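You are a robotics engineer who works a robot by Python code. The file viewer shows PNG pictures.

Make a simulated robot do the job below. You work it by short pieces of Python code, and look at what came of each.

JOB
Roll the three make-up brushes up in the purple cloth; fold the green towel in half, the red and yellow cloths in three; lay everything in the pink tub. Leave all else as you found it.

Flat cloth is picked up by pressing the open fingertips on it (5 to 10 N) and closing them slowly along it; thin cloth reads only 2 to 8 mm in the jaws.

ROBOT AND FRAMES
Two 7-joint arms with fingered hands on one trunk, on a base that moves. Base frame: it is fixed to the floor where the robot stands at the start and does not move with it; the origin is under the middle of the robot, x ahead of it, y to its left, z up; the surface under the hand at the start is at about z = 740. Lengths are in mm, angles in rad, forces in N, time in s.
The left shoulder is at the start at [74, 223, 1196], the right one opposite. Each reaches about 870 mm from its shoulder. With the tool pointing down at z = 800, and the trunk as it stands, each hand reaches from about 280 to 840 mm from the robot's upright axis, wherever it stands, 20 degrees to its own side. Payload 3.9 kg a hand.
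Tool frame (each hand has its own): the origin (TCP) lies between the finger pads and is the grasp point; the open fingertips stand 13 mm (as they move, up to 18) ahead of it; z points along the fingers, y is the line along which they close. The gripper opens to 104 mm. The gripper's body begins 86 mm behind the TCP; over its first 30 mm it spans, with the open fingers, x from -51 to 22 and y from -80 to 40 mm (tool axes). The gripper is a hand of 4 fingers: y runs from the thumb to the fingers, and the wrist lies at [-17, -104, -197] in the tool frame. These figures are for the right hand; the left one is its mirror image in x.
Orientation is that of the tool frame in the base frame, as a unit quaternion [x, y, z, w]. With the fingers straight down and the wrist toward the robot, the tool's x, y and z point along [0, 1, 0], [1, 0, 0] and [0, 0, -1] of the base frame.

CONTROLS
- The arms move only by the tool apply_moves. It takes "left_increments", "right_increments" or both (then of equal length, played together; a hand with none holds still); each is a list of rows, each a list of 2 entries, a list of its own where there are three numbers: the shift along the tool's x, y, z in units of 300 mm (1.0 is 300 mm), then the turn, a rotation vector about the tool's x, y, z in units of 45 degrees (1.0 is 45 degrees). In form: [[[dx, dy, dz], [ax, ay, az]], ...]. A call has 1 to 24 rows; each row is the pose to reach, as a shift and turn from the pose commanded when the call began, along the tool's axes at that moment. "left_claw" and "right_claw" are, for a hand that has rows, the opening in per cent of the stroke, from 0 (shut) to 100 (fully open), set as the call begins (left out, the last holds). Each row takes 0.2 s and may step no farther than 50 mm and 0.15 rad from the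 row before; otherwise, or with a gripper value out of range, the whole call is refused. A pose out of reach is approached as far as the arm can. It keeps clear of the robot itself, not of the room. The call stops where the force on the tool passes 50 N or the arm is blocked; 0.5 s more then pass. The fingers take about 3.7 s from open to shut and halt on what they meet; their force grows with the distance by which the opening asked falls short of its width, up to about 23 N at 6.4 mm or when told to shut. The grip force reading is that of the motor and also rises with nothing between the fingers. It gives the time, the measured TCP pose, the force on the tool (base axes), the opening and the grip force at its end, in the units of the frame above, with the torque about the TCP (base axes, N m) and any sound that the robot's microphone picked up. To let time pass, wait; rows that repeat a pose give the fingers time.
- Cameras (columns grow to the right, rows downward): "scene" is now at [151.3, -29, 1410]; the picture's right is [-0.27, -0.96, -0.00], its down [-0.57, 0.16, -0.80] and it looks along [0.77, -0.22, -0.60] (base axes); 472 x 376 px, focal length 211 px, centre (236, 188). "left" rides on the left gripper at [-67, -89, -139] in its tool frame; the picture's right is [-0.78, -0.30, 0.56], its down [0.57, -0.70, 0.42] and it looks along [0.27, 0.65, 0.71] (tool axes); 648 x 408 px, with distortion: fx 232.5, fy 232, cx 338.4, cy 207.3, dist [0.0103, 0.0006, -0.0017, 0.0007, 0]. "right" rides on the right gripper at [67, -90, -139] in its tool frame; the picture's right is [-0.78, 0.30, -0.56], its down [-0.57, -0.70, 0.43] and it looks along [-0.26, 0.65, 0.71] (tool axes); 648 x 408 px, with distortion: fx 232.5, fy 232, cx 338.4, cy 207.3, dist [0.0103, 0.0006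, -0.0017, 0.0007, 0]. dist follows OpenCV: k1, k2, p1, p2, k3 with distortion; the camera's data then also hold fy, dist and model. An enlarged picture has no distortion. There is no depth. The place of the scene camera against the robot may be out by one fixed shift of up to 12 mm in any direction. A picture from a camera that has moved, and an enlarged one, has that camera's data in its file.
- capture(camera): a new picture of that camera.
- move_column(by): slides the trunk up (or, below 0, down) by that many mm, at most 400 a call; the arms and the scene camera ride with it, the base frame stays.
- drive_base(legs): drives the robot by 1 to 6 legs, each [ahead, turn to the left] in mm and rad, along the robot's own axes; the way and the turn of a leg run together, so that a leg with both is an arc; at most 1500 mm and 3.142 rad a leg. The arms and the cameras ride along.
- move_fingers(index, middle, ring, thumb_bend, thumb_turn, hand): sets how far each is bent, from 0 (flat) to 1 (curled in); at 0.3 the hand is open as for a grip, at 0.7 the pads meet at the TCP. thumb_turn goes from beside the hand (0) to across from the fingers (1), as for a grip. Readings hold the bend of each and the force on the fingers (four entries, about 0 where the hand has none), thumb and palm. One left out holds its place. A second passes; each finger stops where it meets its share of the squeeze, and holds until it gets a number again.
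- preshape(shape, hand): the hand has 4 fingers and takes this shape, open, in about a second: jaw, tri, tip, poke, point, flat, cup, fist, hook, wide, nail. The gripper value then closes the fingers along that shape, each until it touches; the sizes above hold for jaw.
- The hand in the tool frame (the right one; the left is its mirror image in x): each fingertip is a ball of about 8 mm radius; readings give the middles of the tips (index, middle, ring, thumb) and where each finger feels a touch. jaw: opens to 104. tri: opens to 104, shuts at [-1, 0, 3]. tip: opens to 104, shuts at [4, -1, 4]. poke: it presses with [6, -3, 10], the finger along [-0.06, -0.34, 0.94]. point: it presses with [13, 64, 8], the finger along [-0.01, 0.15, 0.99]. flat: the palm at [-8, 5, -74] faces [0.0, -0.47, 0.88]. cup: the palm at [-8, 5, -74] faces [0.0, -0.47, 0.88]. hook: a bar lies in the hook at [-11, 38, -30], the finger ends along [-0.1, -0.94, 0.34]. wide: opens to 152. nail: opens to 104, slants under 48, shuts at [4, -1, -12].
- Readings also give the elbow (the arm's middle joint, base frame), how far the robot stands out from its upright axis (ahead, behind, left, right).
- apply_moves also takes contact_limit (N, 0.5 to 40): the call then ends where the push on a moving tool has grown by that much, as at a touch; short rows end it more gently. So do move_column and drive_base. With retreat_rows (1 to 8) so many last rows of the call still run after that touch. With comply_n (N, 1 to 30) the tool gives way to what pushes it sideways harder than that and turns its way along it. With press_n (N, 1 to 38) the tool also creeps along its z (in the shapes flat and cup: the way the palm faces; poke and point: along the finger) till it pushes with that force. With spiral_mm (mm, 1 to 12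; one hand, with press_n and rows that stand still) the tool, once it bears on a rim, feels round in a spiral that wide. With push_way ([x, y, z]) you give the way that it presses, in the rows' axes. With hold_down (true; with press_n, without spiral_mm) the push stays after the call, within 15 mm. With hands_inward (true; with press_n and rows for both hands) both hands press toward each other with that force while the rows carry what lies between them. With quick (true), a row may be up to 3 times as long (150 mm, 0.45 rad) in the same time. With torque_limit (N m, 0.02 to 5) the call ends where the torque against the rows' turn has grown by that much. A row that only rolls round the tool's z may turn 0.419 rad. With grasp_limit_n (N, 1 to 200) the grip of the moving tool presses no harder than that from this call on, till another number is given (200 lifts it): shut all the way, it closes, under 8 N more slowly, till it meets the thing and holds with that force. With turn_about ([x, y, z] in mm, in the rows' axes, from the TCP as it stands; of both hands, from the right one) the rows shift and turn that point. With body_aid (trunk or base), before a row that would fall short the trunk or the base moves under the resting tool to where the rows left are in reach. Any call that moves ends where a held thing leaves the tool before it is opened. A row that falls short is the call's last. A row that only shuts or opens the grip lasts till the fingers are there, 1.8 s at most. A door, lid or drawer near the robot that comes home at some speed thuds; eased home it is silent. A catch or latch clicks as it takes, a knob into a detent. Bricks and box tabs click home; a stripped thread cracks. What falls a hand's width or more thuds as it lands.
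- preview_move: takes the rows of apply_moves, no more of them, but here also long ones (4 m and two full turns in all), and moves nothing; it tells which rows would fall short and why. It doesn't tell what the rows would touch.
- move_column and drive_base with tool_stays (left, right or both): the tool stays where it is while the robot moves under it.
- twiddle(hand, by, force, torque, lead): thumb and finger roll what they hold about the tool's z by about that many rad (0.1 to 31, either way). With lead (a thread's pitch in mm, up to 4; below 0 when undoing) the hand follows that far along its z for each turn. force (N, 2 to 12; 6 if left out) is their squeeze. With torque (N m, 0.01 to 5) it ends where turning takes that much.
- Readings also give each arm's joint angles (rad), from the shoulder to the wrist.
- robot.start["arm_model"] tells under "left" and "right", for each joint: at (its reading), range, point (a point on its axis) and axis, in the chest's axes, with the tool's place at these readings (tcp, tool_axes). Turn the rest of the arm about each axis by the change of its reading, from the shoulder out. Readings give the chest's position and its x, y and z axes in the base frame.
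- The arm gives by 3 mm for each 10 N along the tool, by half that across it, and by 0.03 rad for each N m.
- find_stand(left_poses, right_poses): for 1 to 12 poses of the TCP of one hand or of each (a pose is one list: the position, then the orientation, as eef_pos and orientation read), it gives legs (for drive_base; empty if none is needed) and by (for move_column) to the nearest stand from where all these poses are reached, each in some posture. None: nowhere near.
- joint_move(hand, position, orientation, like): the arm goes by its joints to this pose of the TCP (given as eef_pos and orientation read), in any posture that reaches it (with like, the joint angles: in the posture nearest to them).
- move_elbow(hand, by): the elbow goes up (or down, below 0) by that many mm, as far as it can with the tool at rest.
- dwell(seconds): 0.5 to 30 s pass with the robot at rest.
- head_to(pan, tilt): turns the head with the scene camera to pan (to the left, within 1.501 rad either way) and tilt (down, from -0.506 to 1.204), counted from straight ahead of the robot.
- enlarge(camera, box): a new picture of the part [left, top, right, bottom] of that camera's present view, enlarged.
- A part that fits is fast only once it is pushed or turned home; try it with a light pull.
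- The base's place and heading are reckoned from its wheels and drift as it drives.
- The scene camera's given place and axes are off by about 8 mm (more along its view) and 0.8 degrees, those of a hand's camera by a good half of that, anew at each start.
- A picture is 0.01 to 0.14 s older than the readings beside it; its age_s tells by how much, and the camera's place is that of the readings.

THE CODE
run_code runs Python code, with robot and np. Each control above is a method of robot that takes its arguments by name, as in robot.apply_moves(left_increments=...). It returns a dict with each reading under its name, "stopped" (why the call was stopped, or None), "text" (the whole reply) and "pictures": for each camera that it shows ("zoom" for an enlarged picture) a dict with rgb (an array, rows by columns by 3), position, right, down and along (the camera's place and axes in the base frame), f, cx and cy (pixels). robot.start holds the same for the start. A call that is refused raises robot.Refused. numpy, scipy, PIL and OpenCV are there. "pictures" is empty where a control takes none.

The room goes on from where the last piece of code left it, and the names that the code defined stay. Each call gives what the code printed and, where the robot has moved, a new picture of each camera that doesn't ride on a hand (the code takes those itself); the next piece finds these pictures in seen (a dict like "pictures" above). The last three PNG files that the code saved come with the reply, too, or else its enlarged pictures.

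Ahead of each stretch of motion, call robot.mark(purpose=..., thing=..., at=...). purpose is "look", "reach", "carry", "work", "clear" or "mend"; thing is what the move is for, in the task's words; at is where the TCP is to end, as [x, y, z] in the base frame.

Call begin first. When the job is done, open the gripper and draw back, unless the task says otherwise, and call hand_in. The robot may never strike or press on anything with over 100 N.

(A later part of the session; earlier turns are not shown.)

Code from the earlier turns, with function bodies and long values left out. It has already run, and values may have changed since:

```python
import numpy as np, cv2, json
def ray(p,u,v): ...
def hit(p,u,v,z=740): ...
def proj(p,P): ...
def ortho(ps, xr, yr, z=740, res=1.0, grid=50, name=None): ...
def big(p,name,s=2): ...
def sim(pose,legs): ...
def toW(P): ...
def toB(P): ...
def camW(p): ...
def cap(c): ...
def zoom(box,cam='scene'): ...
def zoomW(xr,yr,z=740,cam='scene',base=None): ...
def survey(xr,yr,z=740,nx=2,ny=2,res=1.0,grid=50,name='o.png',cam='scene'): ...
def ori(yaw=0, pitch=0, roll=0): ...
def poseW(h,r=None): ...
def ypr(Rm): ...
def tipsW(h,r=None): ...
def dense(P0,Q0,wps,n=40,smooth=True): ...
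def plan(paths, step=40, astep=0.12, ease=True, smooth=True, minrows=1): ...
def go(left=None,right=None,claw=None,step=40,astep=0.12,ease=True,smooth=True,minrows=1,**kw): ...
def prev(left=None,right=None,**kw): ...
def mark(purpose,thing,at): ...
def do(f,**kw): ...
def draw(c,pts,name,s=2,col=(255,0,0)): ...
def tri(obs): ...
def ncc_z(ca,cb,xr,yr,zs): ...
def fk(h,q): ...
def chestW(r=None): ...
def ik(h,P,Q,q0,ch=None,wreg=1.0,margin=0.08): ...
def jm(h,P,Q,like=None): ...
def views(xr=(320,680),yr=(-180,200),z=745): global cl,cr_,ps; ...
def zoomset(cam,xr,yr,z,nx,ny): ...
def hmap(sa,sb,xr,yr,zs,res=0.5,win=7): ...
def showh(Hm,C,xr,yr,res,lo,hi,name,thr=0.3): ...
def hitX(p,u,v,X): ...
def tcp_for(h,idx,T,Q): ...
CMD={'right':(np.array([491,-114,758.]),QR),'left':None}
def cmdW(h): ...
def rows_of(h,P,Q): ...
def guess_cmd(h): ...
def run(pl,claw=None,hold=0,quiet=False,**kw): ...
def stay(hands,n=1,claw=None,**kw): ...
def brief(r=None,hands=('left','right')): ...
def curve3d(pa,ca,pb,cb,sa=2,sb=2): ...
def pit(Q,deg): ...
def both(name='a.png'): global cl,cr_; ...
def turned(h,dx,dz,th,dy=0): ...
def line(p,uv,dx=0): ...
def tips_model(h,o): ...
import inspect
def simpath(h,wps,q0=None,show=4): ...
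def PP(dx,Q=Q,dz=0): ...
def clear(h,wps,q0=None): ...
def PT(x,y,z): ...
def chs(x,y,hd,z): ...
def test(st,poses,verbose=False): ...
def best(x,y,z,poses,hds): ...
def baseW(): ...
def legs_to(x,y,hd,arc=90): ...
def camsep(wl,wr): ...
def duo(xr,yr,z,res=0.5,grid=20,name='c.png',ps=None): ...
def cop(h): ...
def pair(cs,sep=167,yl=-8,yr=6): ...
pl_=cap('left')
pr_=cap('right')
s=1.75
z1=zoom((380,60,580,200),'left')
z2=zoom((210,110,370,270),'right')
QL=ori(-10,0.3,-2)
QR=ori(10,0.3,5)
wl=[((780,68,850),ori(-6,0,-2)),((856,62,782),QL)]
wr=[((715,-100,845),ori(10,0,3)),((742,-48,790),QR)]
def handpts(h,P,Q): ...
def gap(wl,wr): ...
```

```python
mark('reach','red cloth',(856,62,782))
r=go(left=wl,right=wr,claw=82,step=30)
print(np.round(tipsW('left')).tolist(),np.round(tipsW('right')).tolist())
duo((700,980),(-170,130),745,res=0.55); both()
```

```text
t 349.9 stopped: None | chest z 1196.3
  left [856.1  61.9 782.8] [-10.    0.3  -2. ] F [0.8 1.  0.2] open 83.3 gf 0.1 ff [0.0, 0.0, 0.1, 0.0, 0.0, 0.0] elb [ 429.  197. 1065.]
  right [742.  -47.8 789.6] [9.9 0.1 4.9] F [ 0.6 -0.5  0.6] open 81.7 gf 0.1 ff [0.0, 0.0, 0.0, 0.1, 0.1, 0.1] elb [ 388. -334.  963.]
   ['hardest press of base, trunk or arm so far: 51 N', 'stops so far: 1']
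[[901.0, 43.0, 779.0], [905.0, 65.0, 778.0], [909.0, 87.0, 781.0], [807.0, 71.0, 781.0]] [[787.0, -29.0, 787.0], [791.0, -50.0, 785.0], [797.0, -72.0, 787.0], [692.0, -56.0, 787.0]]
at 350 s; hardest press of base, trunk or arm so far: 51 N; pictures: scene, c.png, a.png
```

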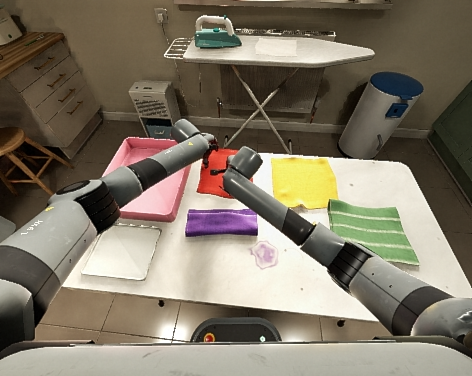

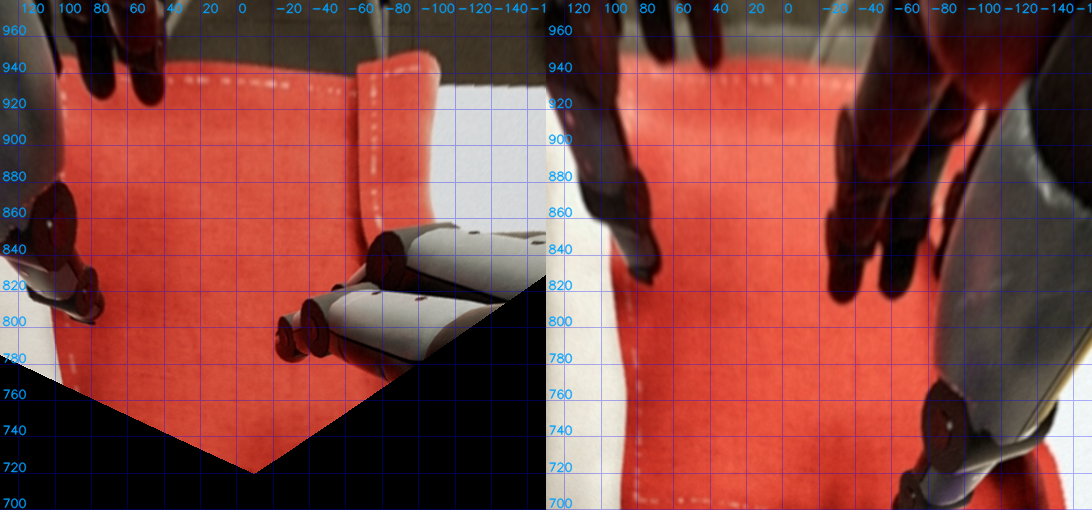

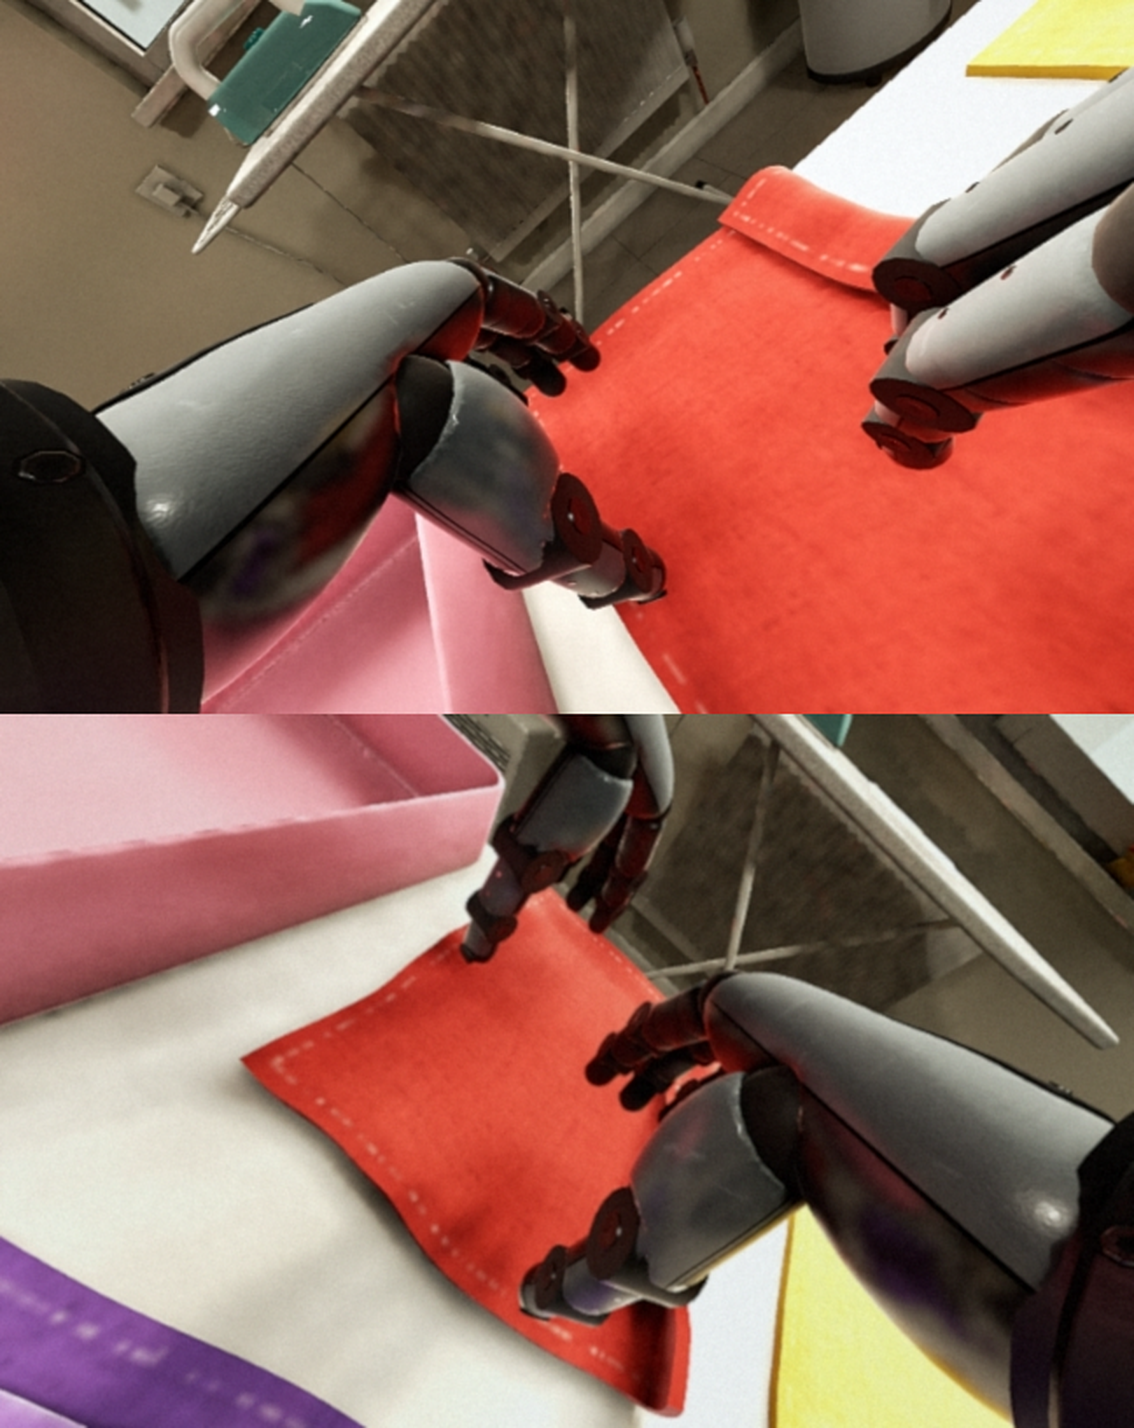

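```python
QR=ori(10,-2,6)
r=go(left=[((862,60,765),QL)],right=[((742,-45,768),QR)],step=10,contact_limit=4)
r=stay(('left',),4,press_n=4)
print(np.round(tipsW('left'),1).tolist(),np.round(tipsW('right'),1).tolist())
both()
```

```text
t 351.3 stopped: None | chest z 1196.3
  left [861.6  59.8 764. ] [-9.9  0.3 -2. ] F [0.4 0.3 0. ] open 83.3 gf 0.0 ff [0.0, 0.0, 0.0, 0.0, 0.0, 0.0] elb [ 433.  175. 1063.]
  right [742.4 -45.4 767.9] [ 9.7 -1.8  5.8] F [ 0.8 -0.5  0.6] open 81.7 gf 0.0 ff [0.0, 0.0, 0.0, 0.0, 0.1, 0.0] elb [ 397. -337.  970.]
   ['hardest press of base, trunk or arm so far: 51 N', 'stops so far: 1']
t 352.4 stopped: None | chest z 1196.3
  left [862.   59.5 757.7] [-9.9  0.3 -2. ] F [0.4 0.6 0.3] open 83.3 gf 0.0 ff [0.0, 0.0, 0.1, 0.0, 0.0, 0.0] elb [ 434.  169. 1062.]
   ['hardest press of base, trunk or arm so far: 51 N', 'stops so far: 1']
[[907.4, 40.7, 754.0], [911.1, 62.4, 753.0], [914.9, 84.8, 755.5], [813.0, 68.5, 755.4]] [[787.6, -26.5, 763.8], [791.3, -47.6, 761.3], [797.2, -69.8, 763.3], [692.6, -53.8, 767.4]]
at 352 s; hardest press of base, trunk or arm so far: 51 N; pictures: scene, a.png
```

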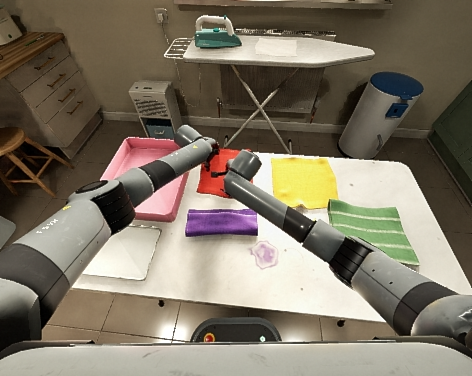

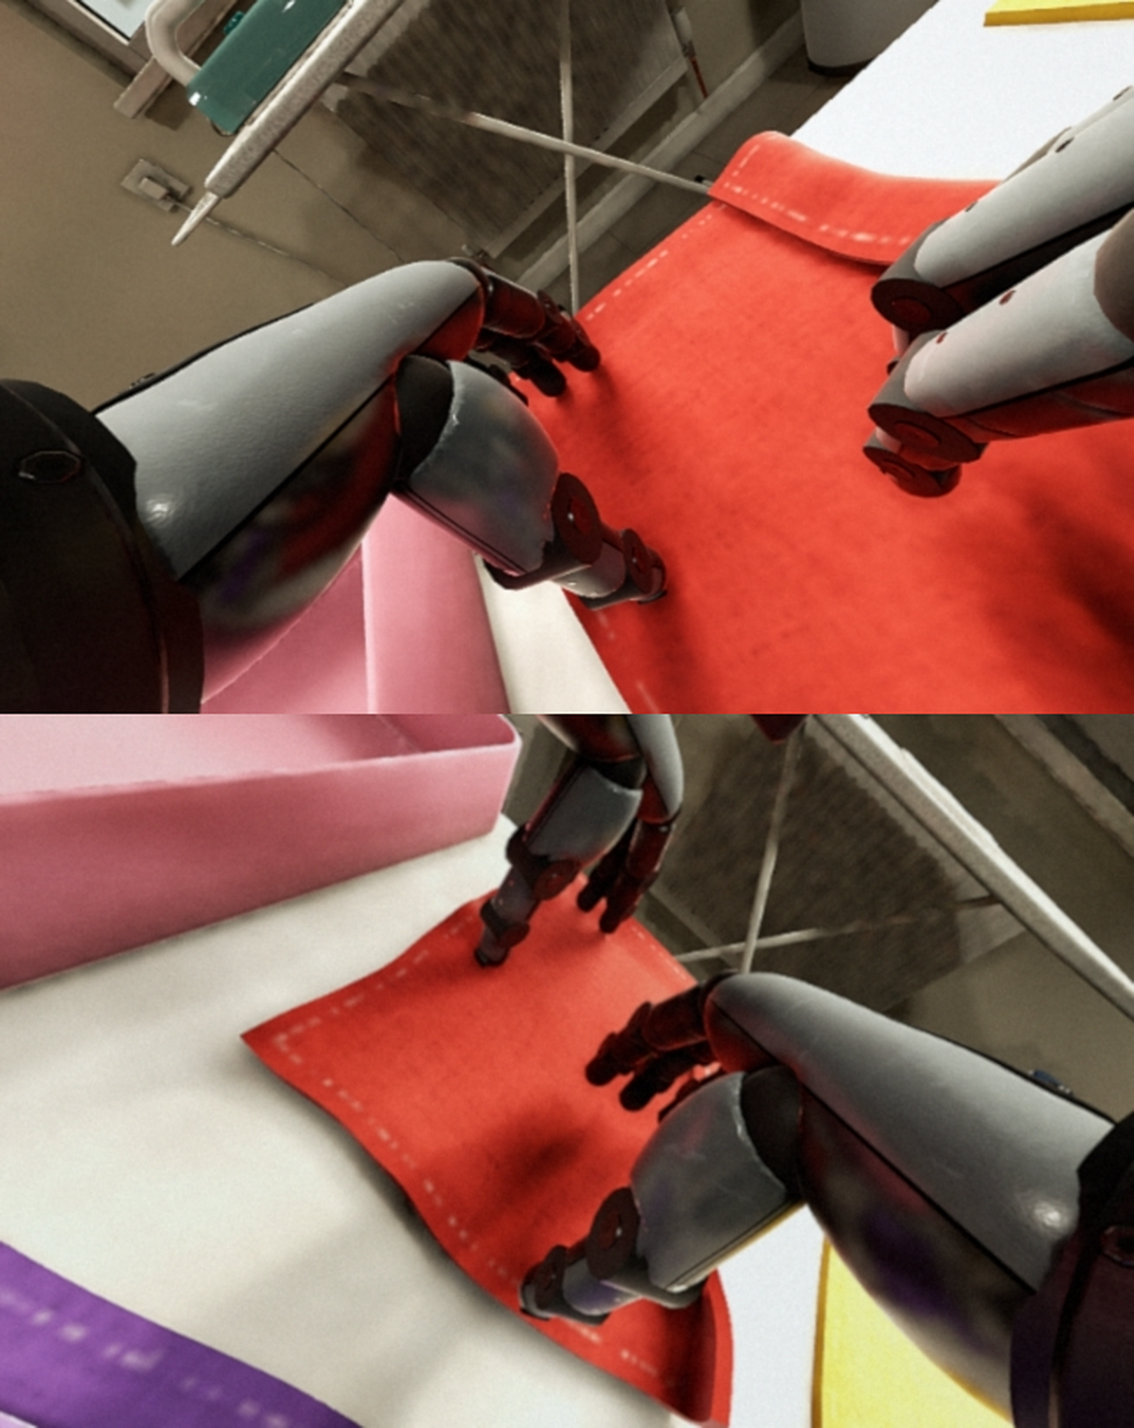

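```python
r=stay(('left',),4,press_n=5)
zc=tipsW('left')[1][2]; print('middle tip z at contact',zc)
def PRg(x,y,z): return tcp_for('right',2,(x,y,z),QR)
zr=zc+4.5
wr=[(PRg(797,-72,zr),QR),(PRg(803,-105,zr),QR),(PRg(845,-122,zr),QR),(PRg(885,-128,zr),QR),(PRg(897,-150,zr),QR)]
clear('right',wr)
mark('work','red cloth',wr[-1][0])
r=go(right=wr,step=12,contact_limit=6)
print(np.round(tipsW('right'),1).tolist())
survey((640,980),(-220,150),746,nx=1,ny=1,res=0.6,grid=20); both()
```

```text
t 353.5 stopped: None | chest z 1196.5
  left [862.4  59.5 754.9] [-9.9  0.5 -2. ] F [-0.4  0.7  4.7] open 83.4 gf 0.1 ff [0.0, 0.0, 0.0, 0.1, 0.0, 0.0] elb [ 434.  163. 1062.]
   ['hardest press of base, trunk or arm so far: 51 N', 'stops so far: 1']
middle tip z at contact 750.6618757466427
right lowest wrist [ 654. -113.  957.] last wrist [ 753. -180.  957.] max err 0.0 q [ 0.78  0.28 -0.76  0.96  0.46 -0.85  0.67] elb [ 443. -333. 1014.]
t 360.1 stopped: None | chest z 1196.4
  right [ 842.7 -125.   759.7] [10.2 -2.1  6.4] F [0.6 0.3 1. ] open 81.7 gf 0.0 ff [0.0, 0.0, 0.0, 0.1, 0.0, 0.0] elb [ 443. -330. 1013.]
   ['hardest press of base, trunk or arm so far: 51 N', 'stops so far: 1']
[[887.7, -105.6, 755.4], [891.5, -126.7, 752.7], [897.6, -148.9, 754.3], [793.0, -133.7, 759.4]]
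at 360 s; hardest press of base, trunk or arm so far: 51 N; pictures: scene, o.png, a.png
```

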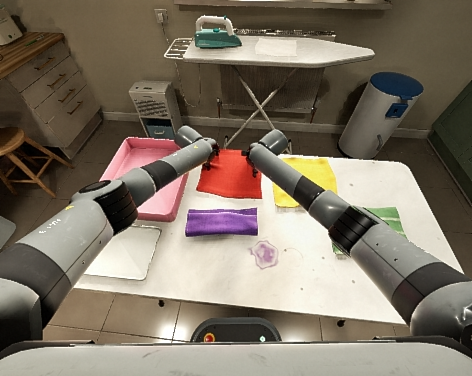

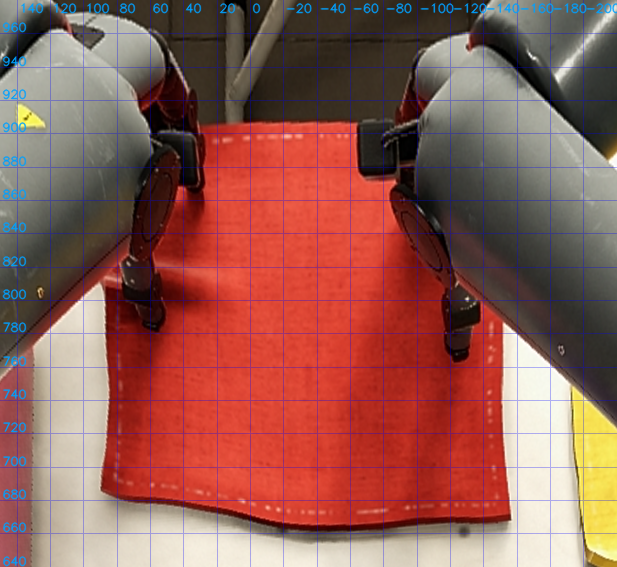

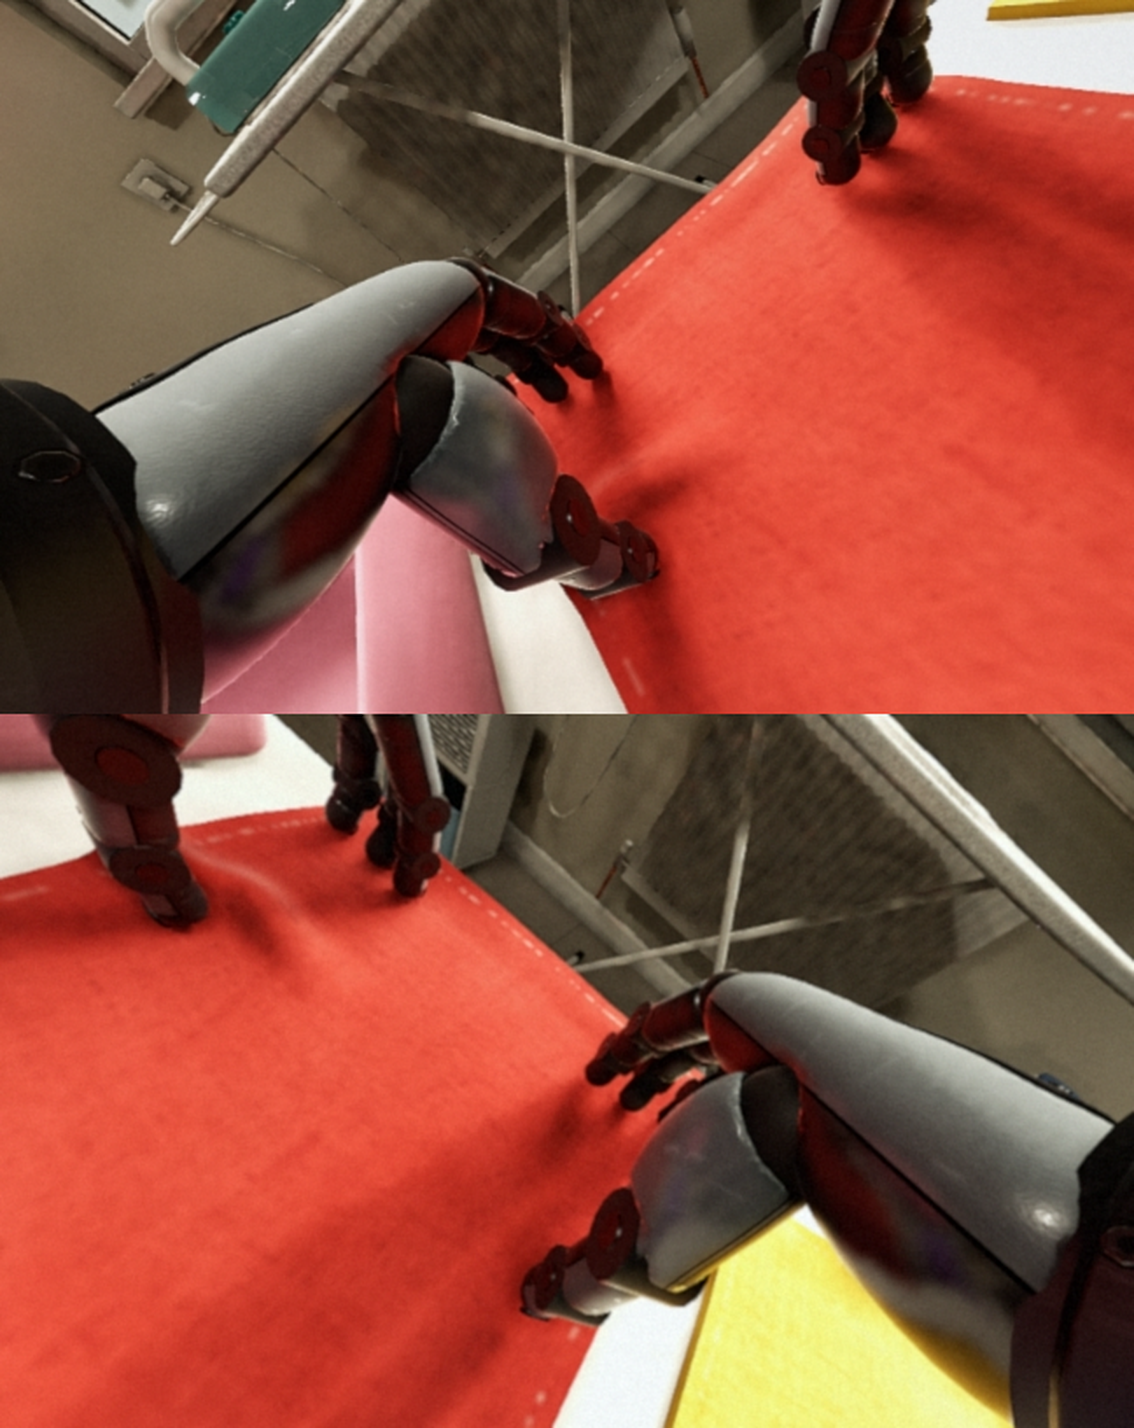

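```python
duo((720,980),(-190,130),744,res=0.55)
```

```text
at 360 s; hardest press of base, trunk or arm so far: 51 N; pictures: c.png
```

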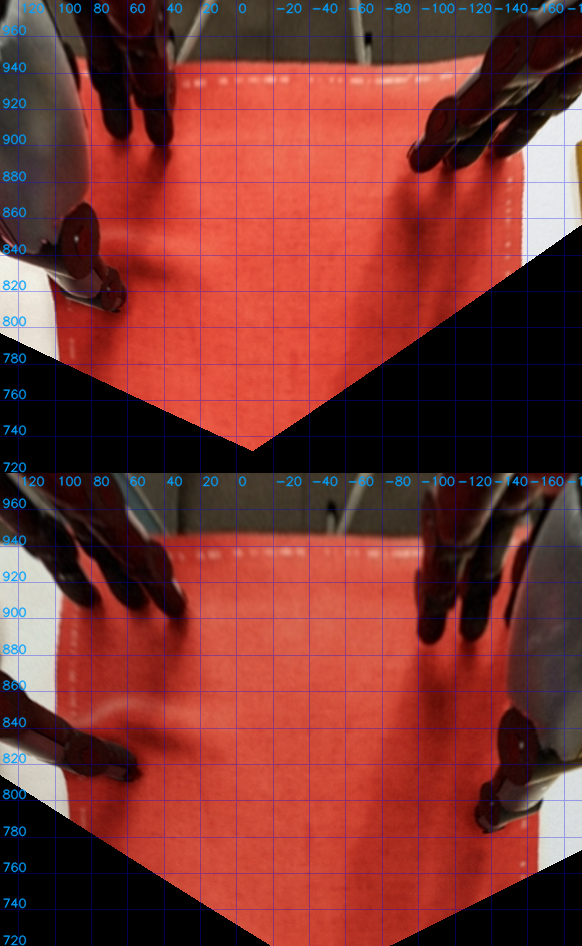

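```python
QR=ori(8,0.5,2)
mark('work','red cloth',(861,-31,755))
r=go(right=[((850,-124,765),ori(9,-1,4)),((861,-122,764),QR),((861,-122,758),QR)],step=10)
r=stay(('left','right'),5,press_n=8)
r=stay(('left','right'),7,claw=45,press_n=8,grasp_limit_n=18)
both()
```

```text
t 361.4 stopped: None | chest z 1196.4
  right [ 860.4 -121.9  758. ] [8.1 0.7 1.8] F [ 0.6 -0.   1.6] open 81.7 gf 0.1 ff [0.1, 0.0, 0.1, 0.0, 0.0, 0.0] elb [ 450. -308. 1021.]
   ['hardest press of base, trunk or arm so far: 51 N', 'stops so far: 1']
t 362.5 stopped: None | chest z 1196.5
  left [862.8  59.1 755. ] [-10.    0.5  -1.9] F [1.7 0.6 6.3] open 73.5 gf 0.7 ff [0.0, 0.1, 0.0, 0.1, 0.1, 0.0] elb [ 436.  162. 1062.]
  right [ 860.9 -122.   753.9] [8.  0.8 1.8] F [ 0.1 -0.1  6.7] open 81.7 gf 0.1 ff [0.0, 0.0, 0.0, 0.1, 0.0, 0.1] elb [ 449. -304. 1022.]
   ['hardest press of base, trunk or arm so far: 51 N', 'stops so far: 1']
t 365.4 stopped: None | chest z 1196.4
  left [863.3  56.7 754.4] [-10.2   0.9  -2.1] F [ 1.8 -1.5  7.9] open 25.9 gf 0.5 ff [0.1, 0.1, 0.1, 0.1, 0.0, 0.0] elb [ 436.  160. 1062.]
  right [ 861.8 -120.   754. ] [8.2 1.1 1.9] F [2.2 1.7 8.7] open 21.6 gf 0.7 ff [0.1, 0.0, 0.0, 0.1, 0.1, 0.0] elb [ 450. -302. 1022.]
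   ['hardest press of base, trunk or arm so far: 51 N', 'stops so far: 1']
at 365 s; hardest press of base, trunk or arm so far: 51 N; pictures: scene, a.png
```

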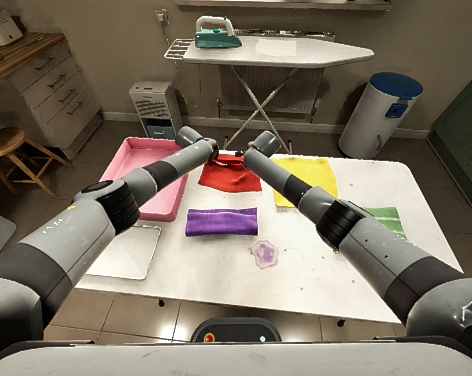

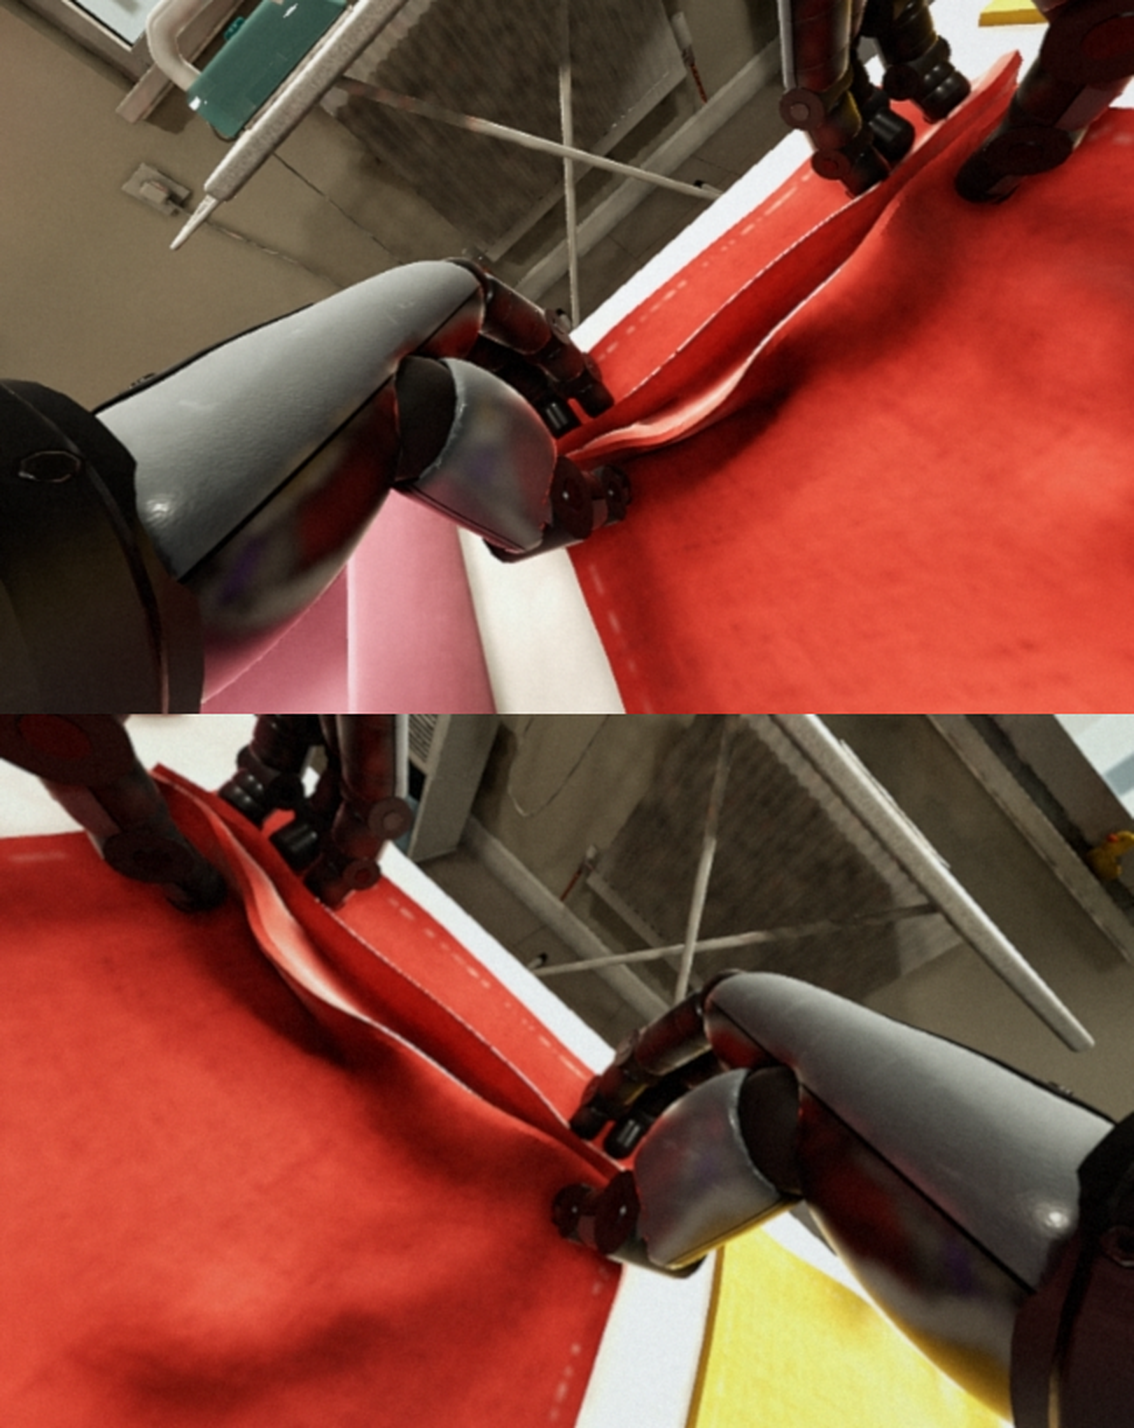

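```python
z1=zoom((420,0,648,170),'left'); z2=zoom((40,10,280,190),'right'); big(z1,'b.png',2); big(z2,'a.png',2)
duo((760,960),(-190,130),750,res=0.4)
print(np.round(tipsW('left'),1).tolist(),np.round(tipsW('right'),1).tolist())
```

```text
[[882.3, 44.9, 750.8], [884.9, 63.4, 751.9], [883.7, 83.9, 753.7], [846.9, 59.4, 752.4]] [[876.7, -109.7, 751.0], [882.6, -127.8, 750.2], [877.4, -148.0, 753.2], [843.3, -122.3, 750.2]]
at 365 s; hardest press of base, trunk or arm so far: 51 N; pictures: b.png, a.png, c.png
```

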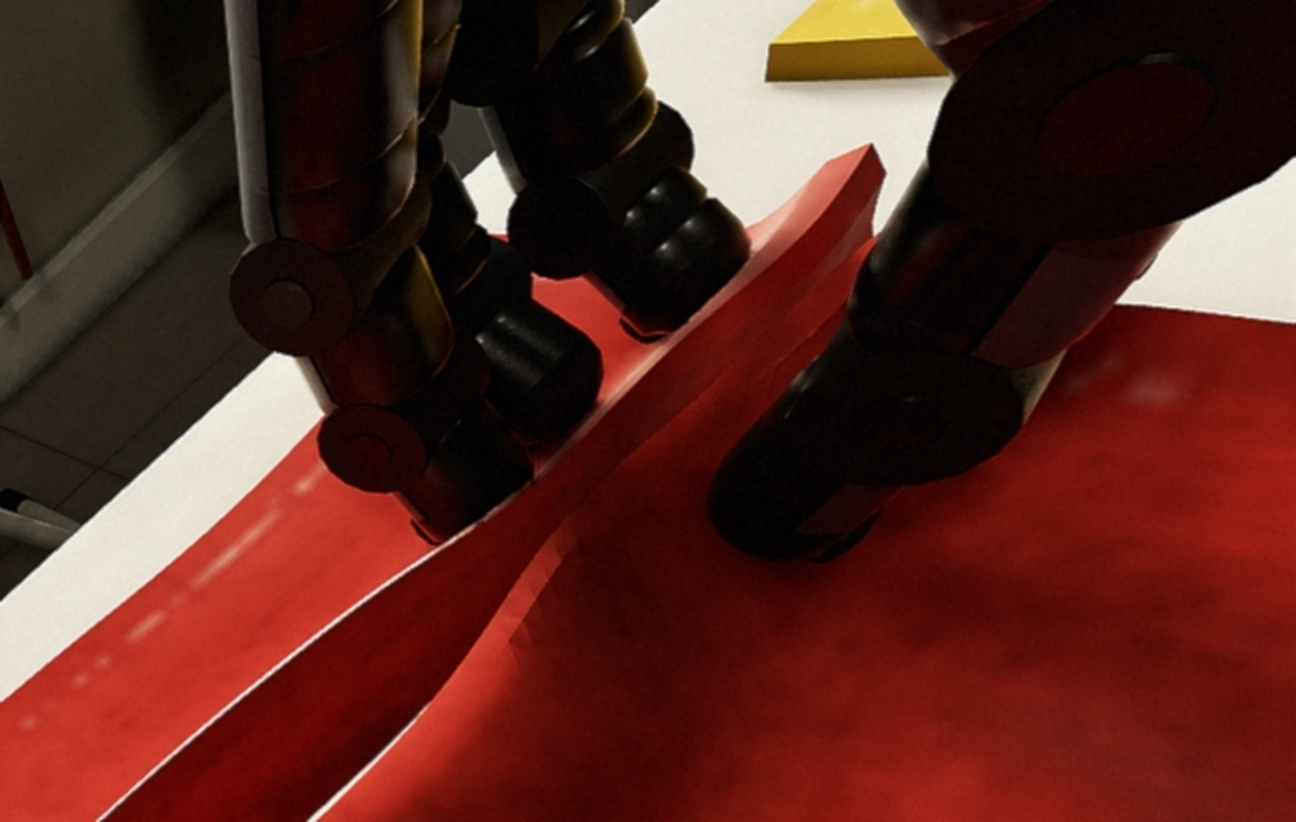

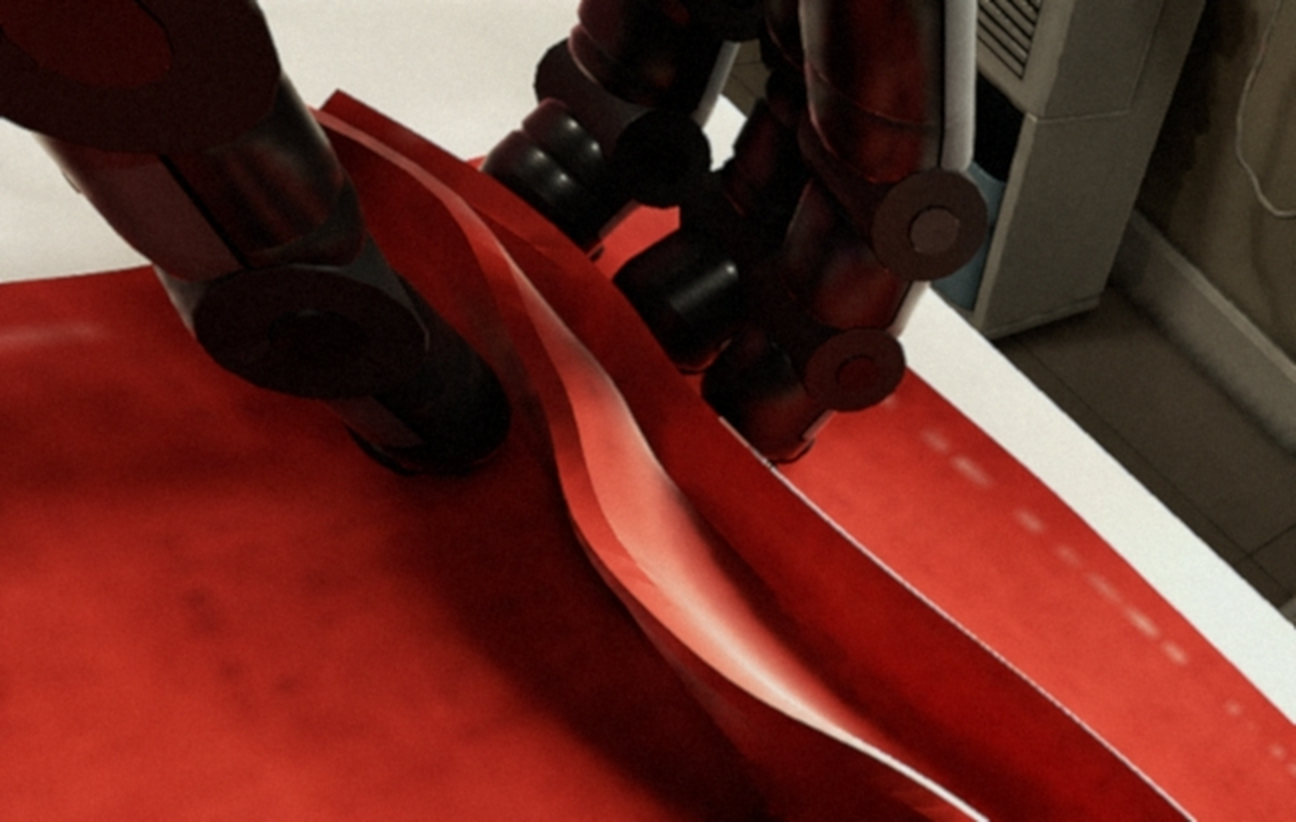

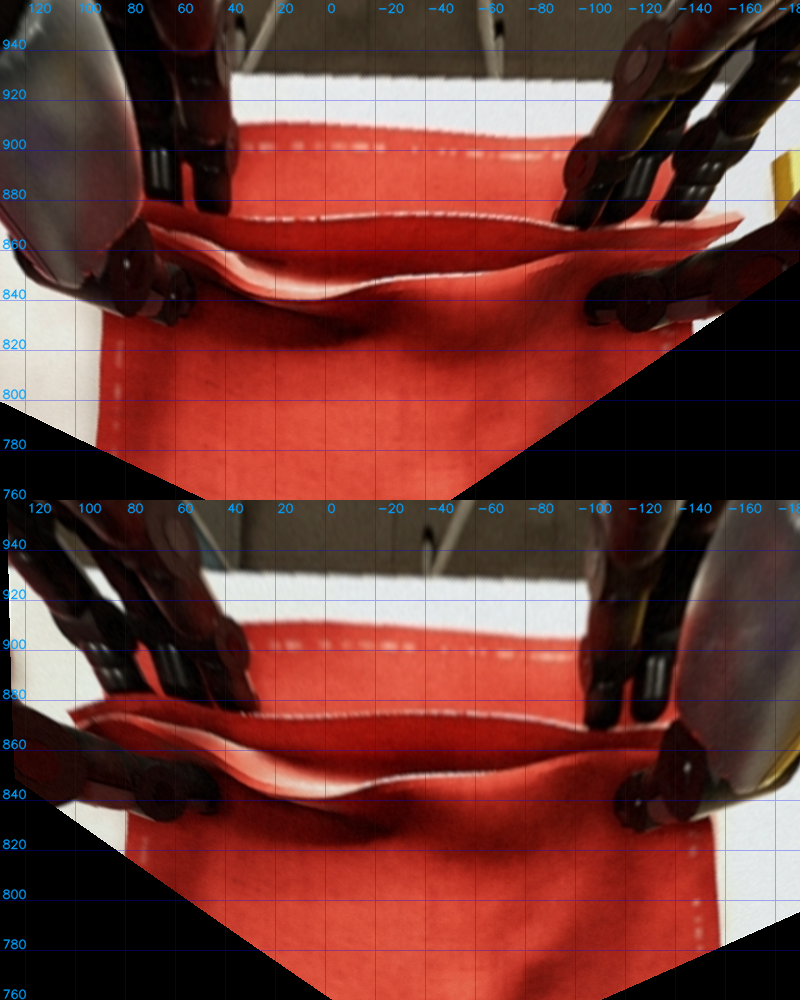

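```python
survey((640,980),(-220,150),746,nx=1,ny=1,res=0.5,grid=20)
pl_=cap('left'); pr_=cap('right')
for z in (755,762):
    duo((820,930),(-110,40),z,res=0.25,grid=10,name=f'z{z}.png',ps=(pl_,pr_))
```

```text
at 365 s; hardest press of base, trunk or arm so far: 51 N; pictures: o.png, z755.png, z762.png
```

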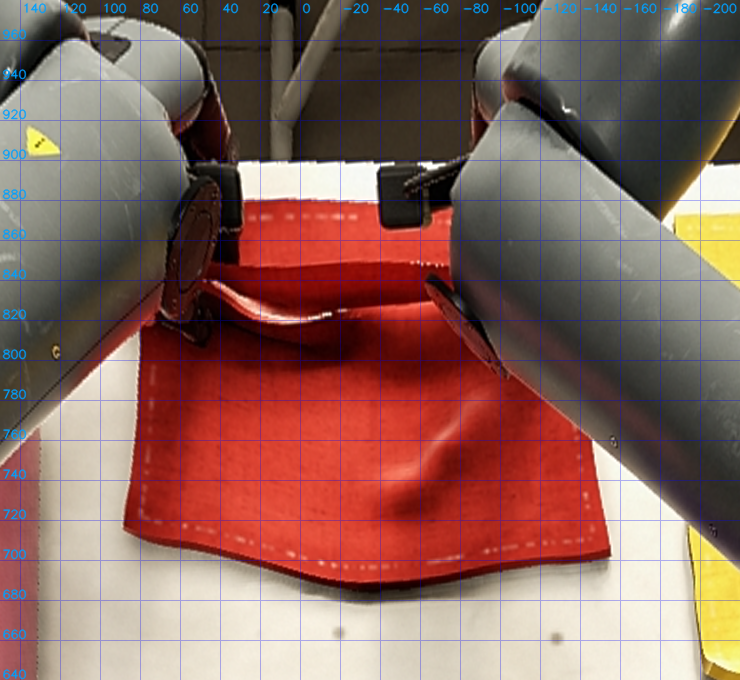

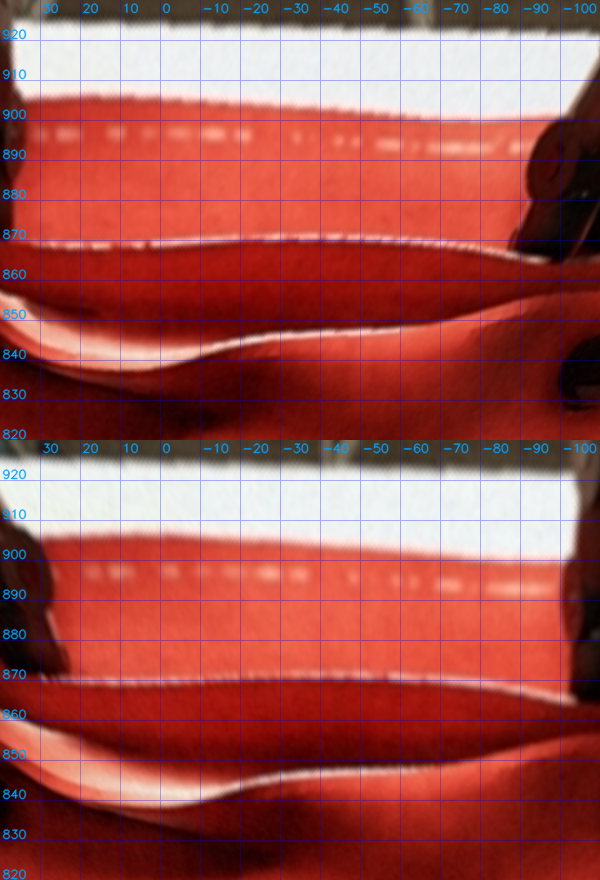

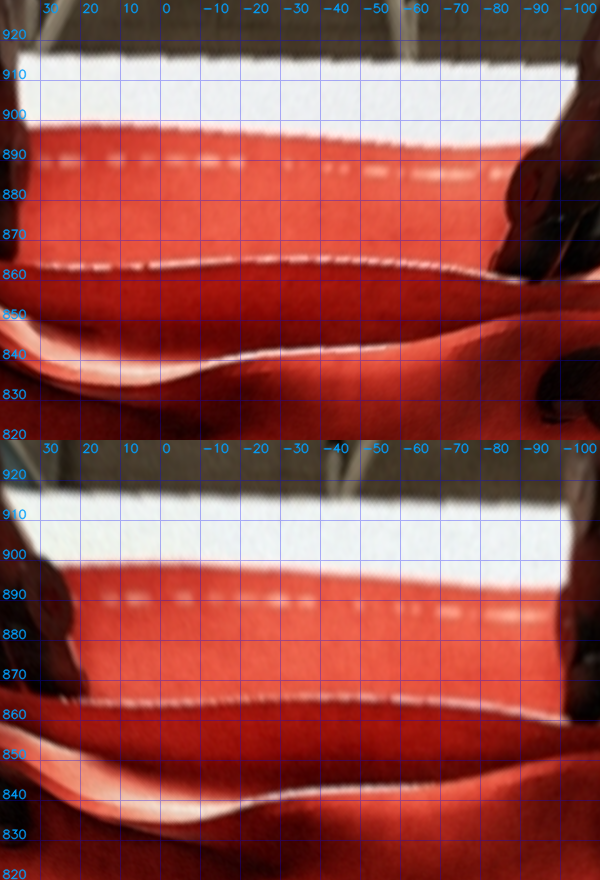

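```python
mark('mend','red cloth',(775,-31,770))
r=stay(('left','right'),10,claw=92,press_n=6)
CMD['left']=CMD['right']=None
QL=ori(-8,0.5,-2); QR=ori(8,0.5,2)
r=go(left=[((860,58,775),QL),((780,55,778),QL)],right=[((858,-120,775),QR),((770,-120,778),QR)],step=20,claw=92)
duo((660,980),(-190,130),744,res=0.55); both()
```

```text
t 368.5 stopped: None | chest z 1196.4
  left [862.3  59.2 755.3] [-10.    0.6  -2. ] F [0.1 0.1 5.6] open 88.5 gf 0.0 ff [0.0, 0.1, 0.0, 0.0, 0.0, 0.0] elb [ 435.  163. 1061.]
  right [ 861.4 -121.6  754.5] [8.1 0.8 1.8] F [1.1 0.1 5.9] open 85.2 gf 0.6 ff [0.1, 0.0, 0.0, 0.1, 0.0, 0.0] elb [ 450. -304. 1022.]
   ['hardest press of base, trunk or arm so far: 51 N', 'stops so far: 1']
t 370.6 stopped: None | chest z 1196.6
  left [780.   55.9 773.9] [-8.   0.1 -1.8] F [ 0.4  1.2 -0.3] open 91.8 gf 0.1 ff [0.1, 0.0, 0.1, 0.0, 0.0, 0.1] elb [ 378.  259. 1037.]
  right [ 769.8 -120.2  774.6] [8.1 0.1 1.8] F [ 0.8 -0.1  1.2] open 93.0 gf 0.1 ff [0.1, 0.0, 0.0, 0.0, 0.0, 0.1] elb [ 392. -370.  970.]
   ['hardest press of base, trunk or arm so far: 51 N', 'stops so far: 1']
at 371 s; hardest press of base, trunk or arm so far: 51 N; pictures: scene, c.png, a.png
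```

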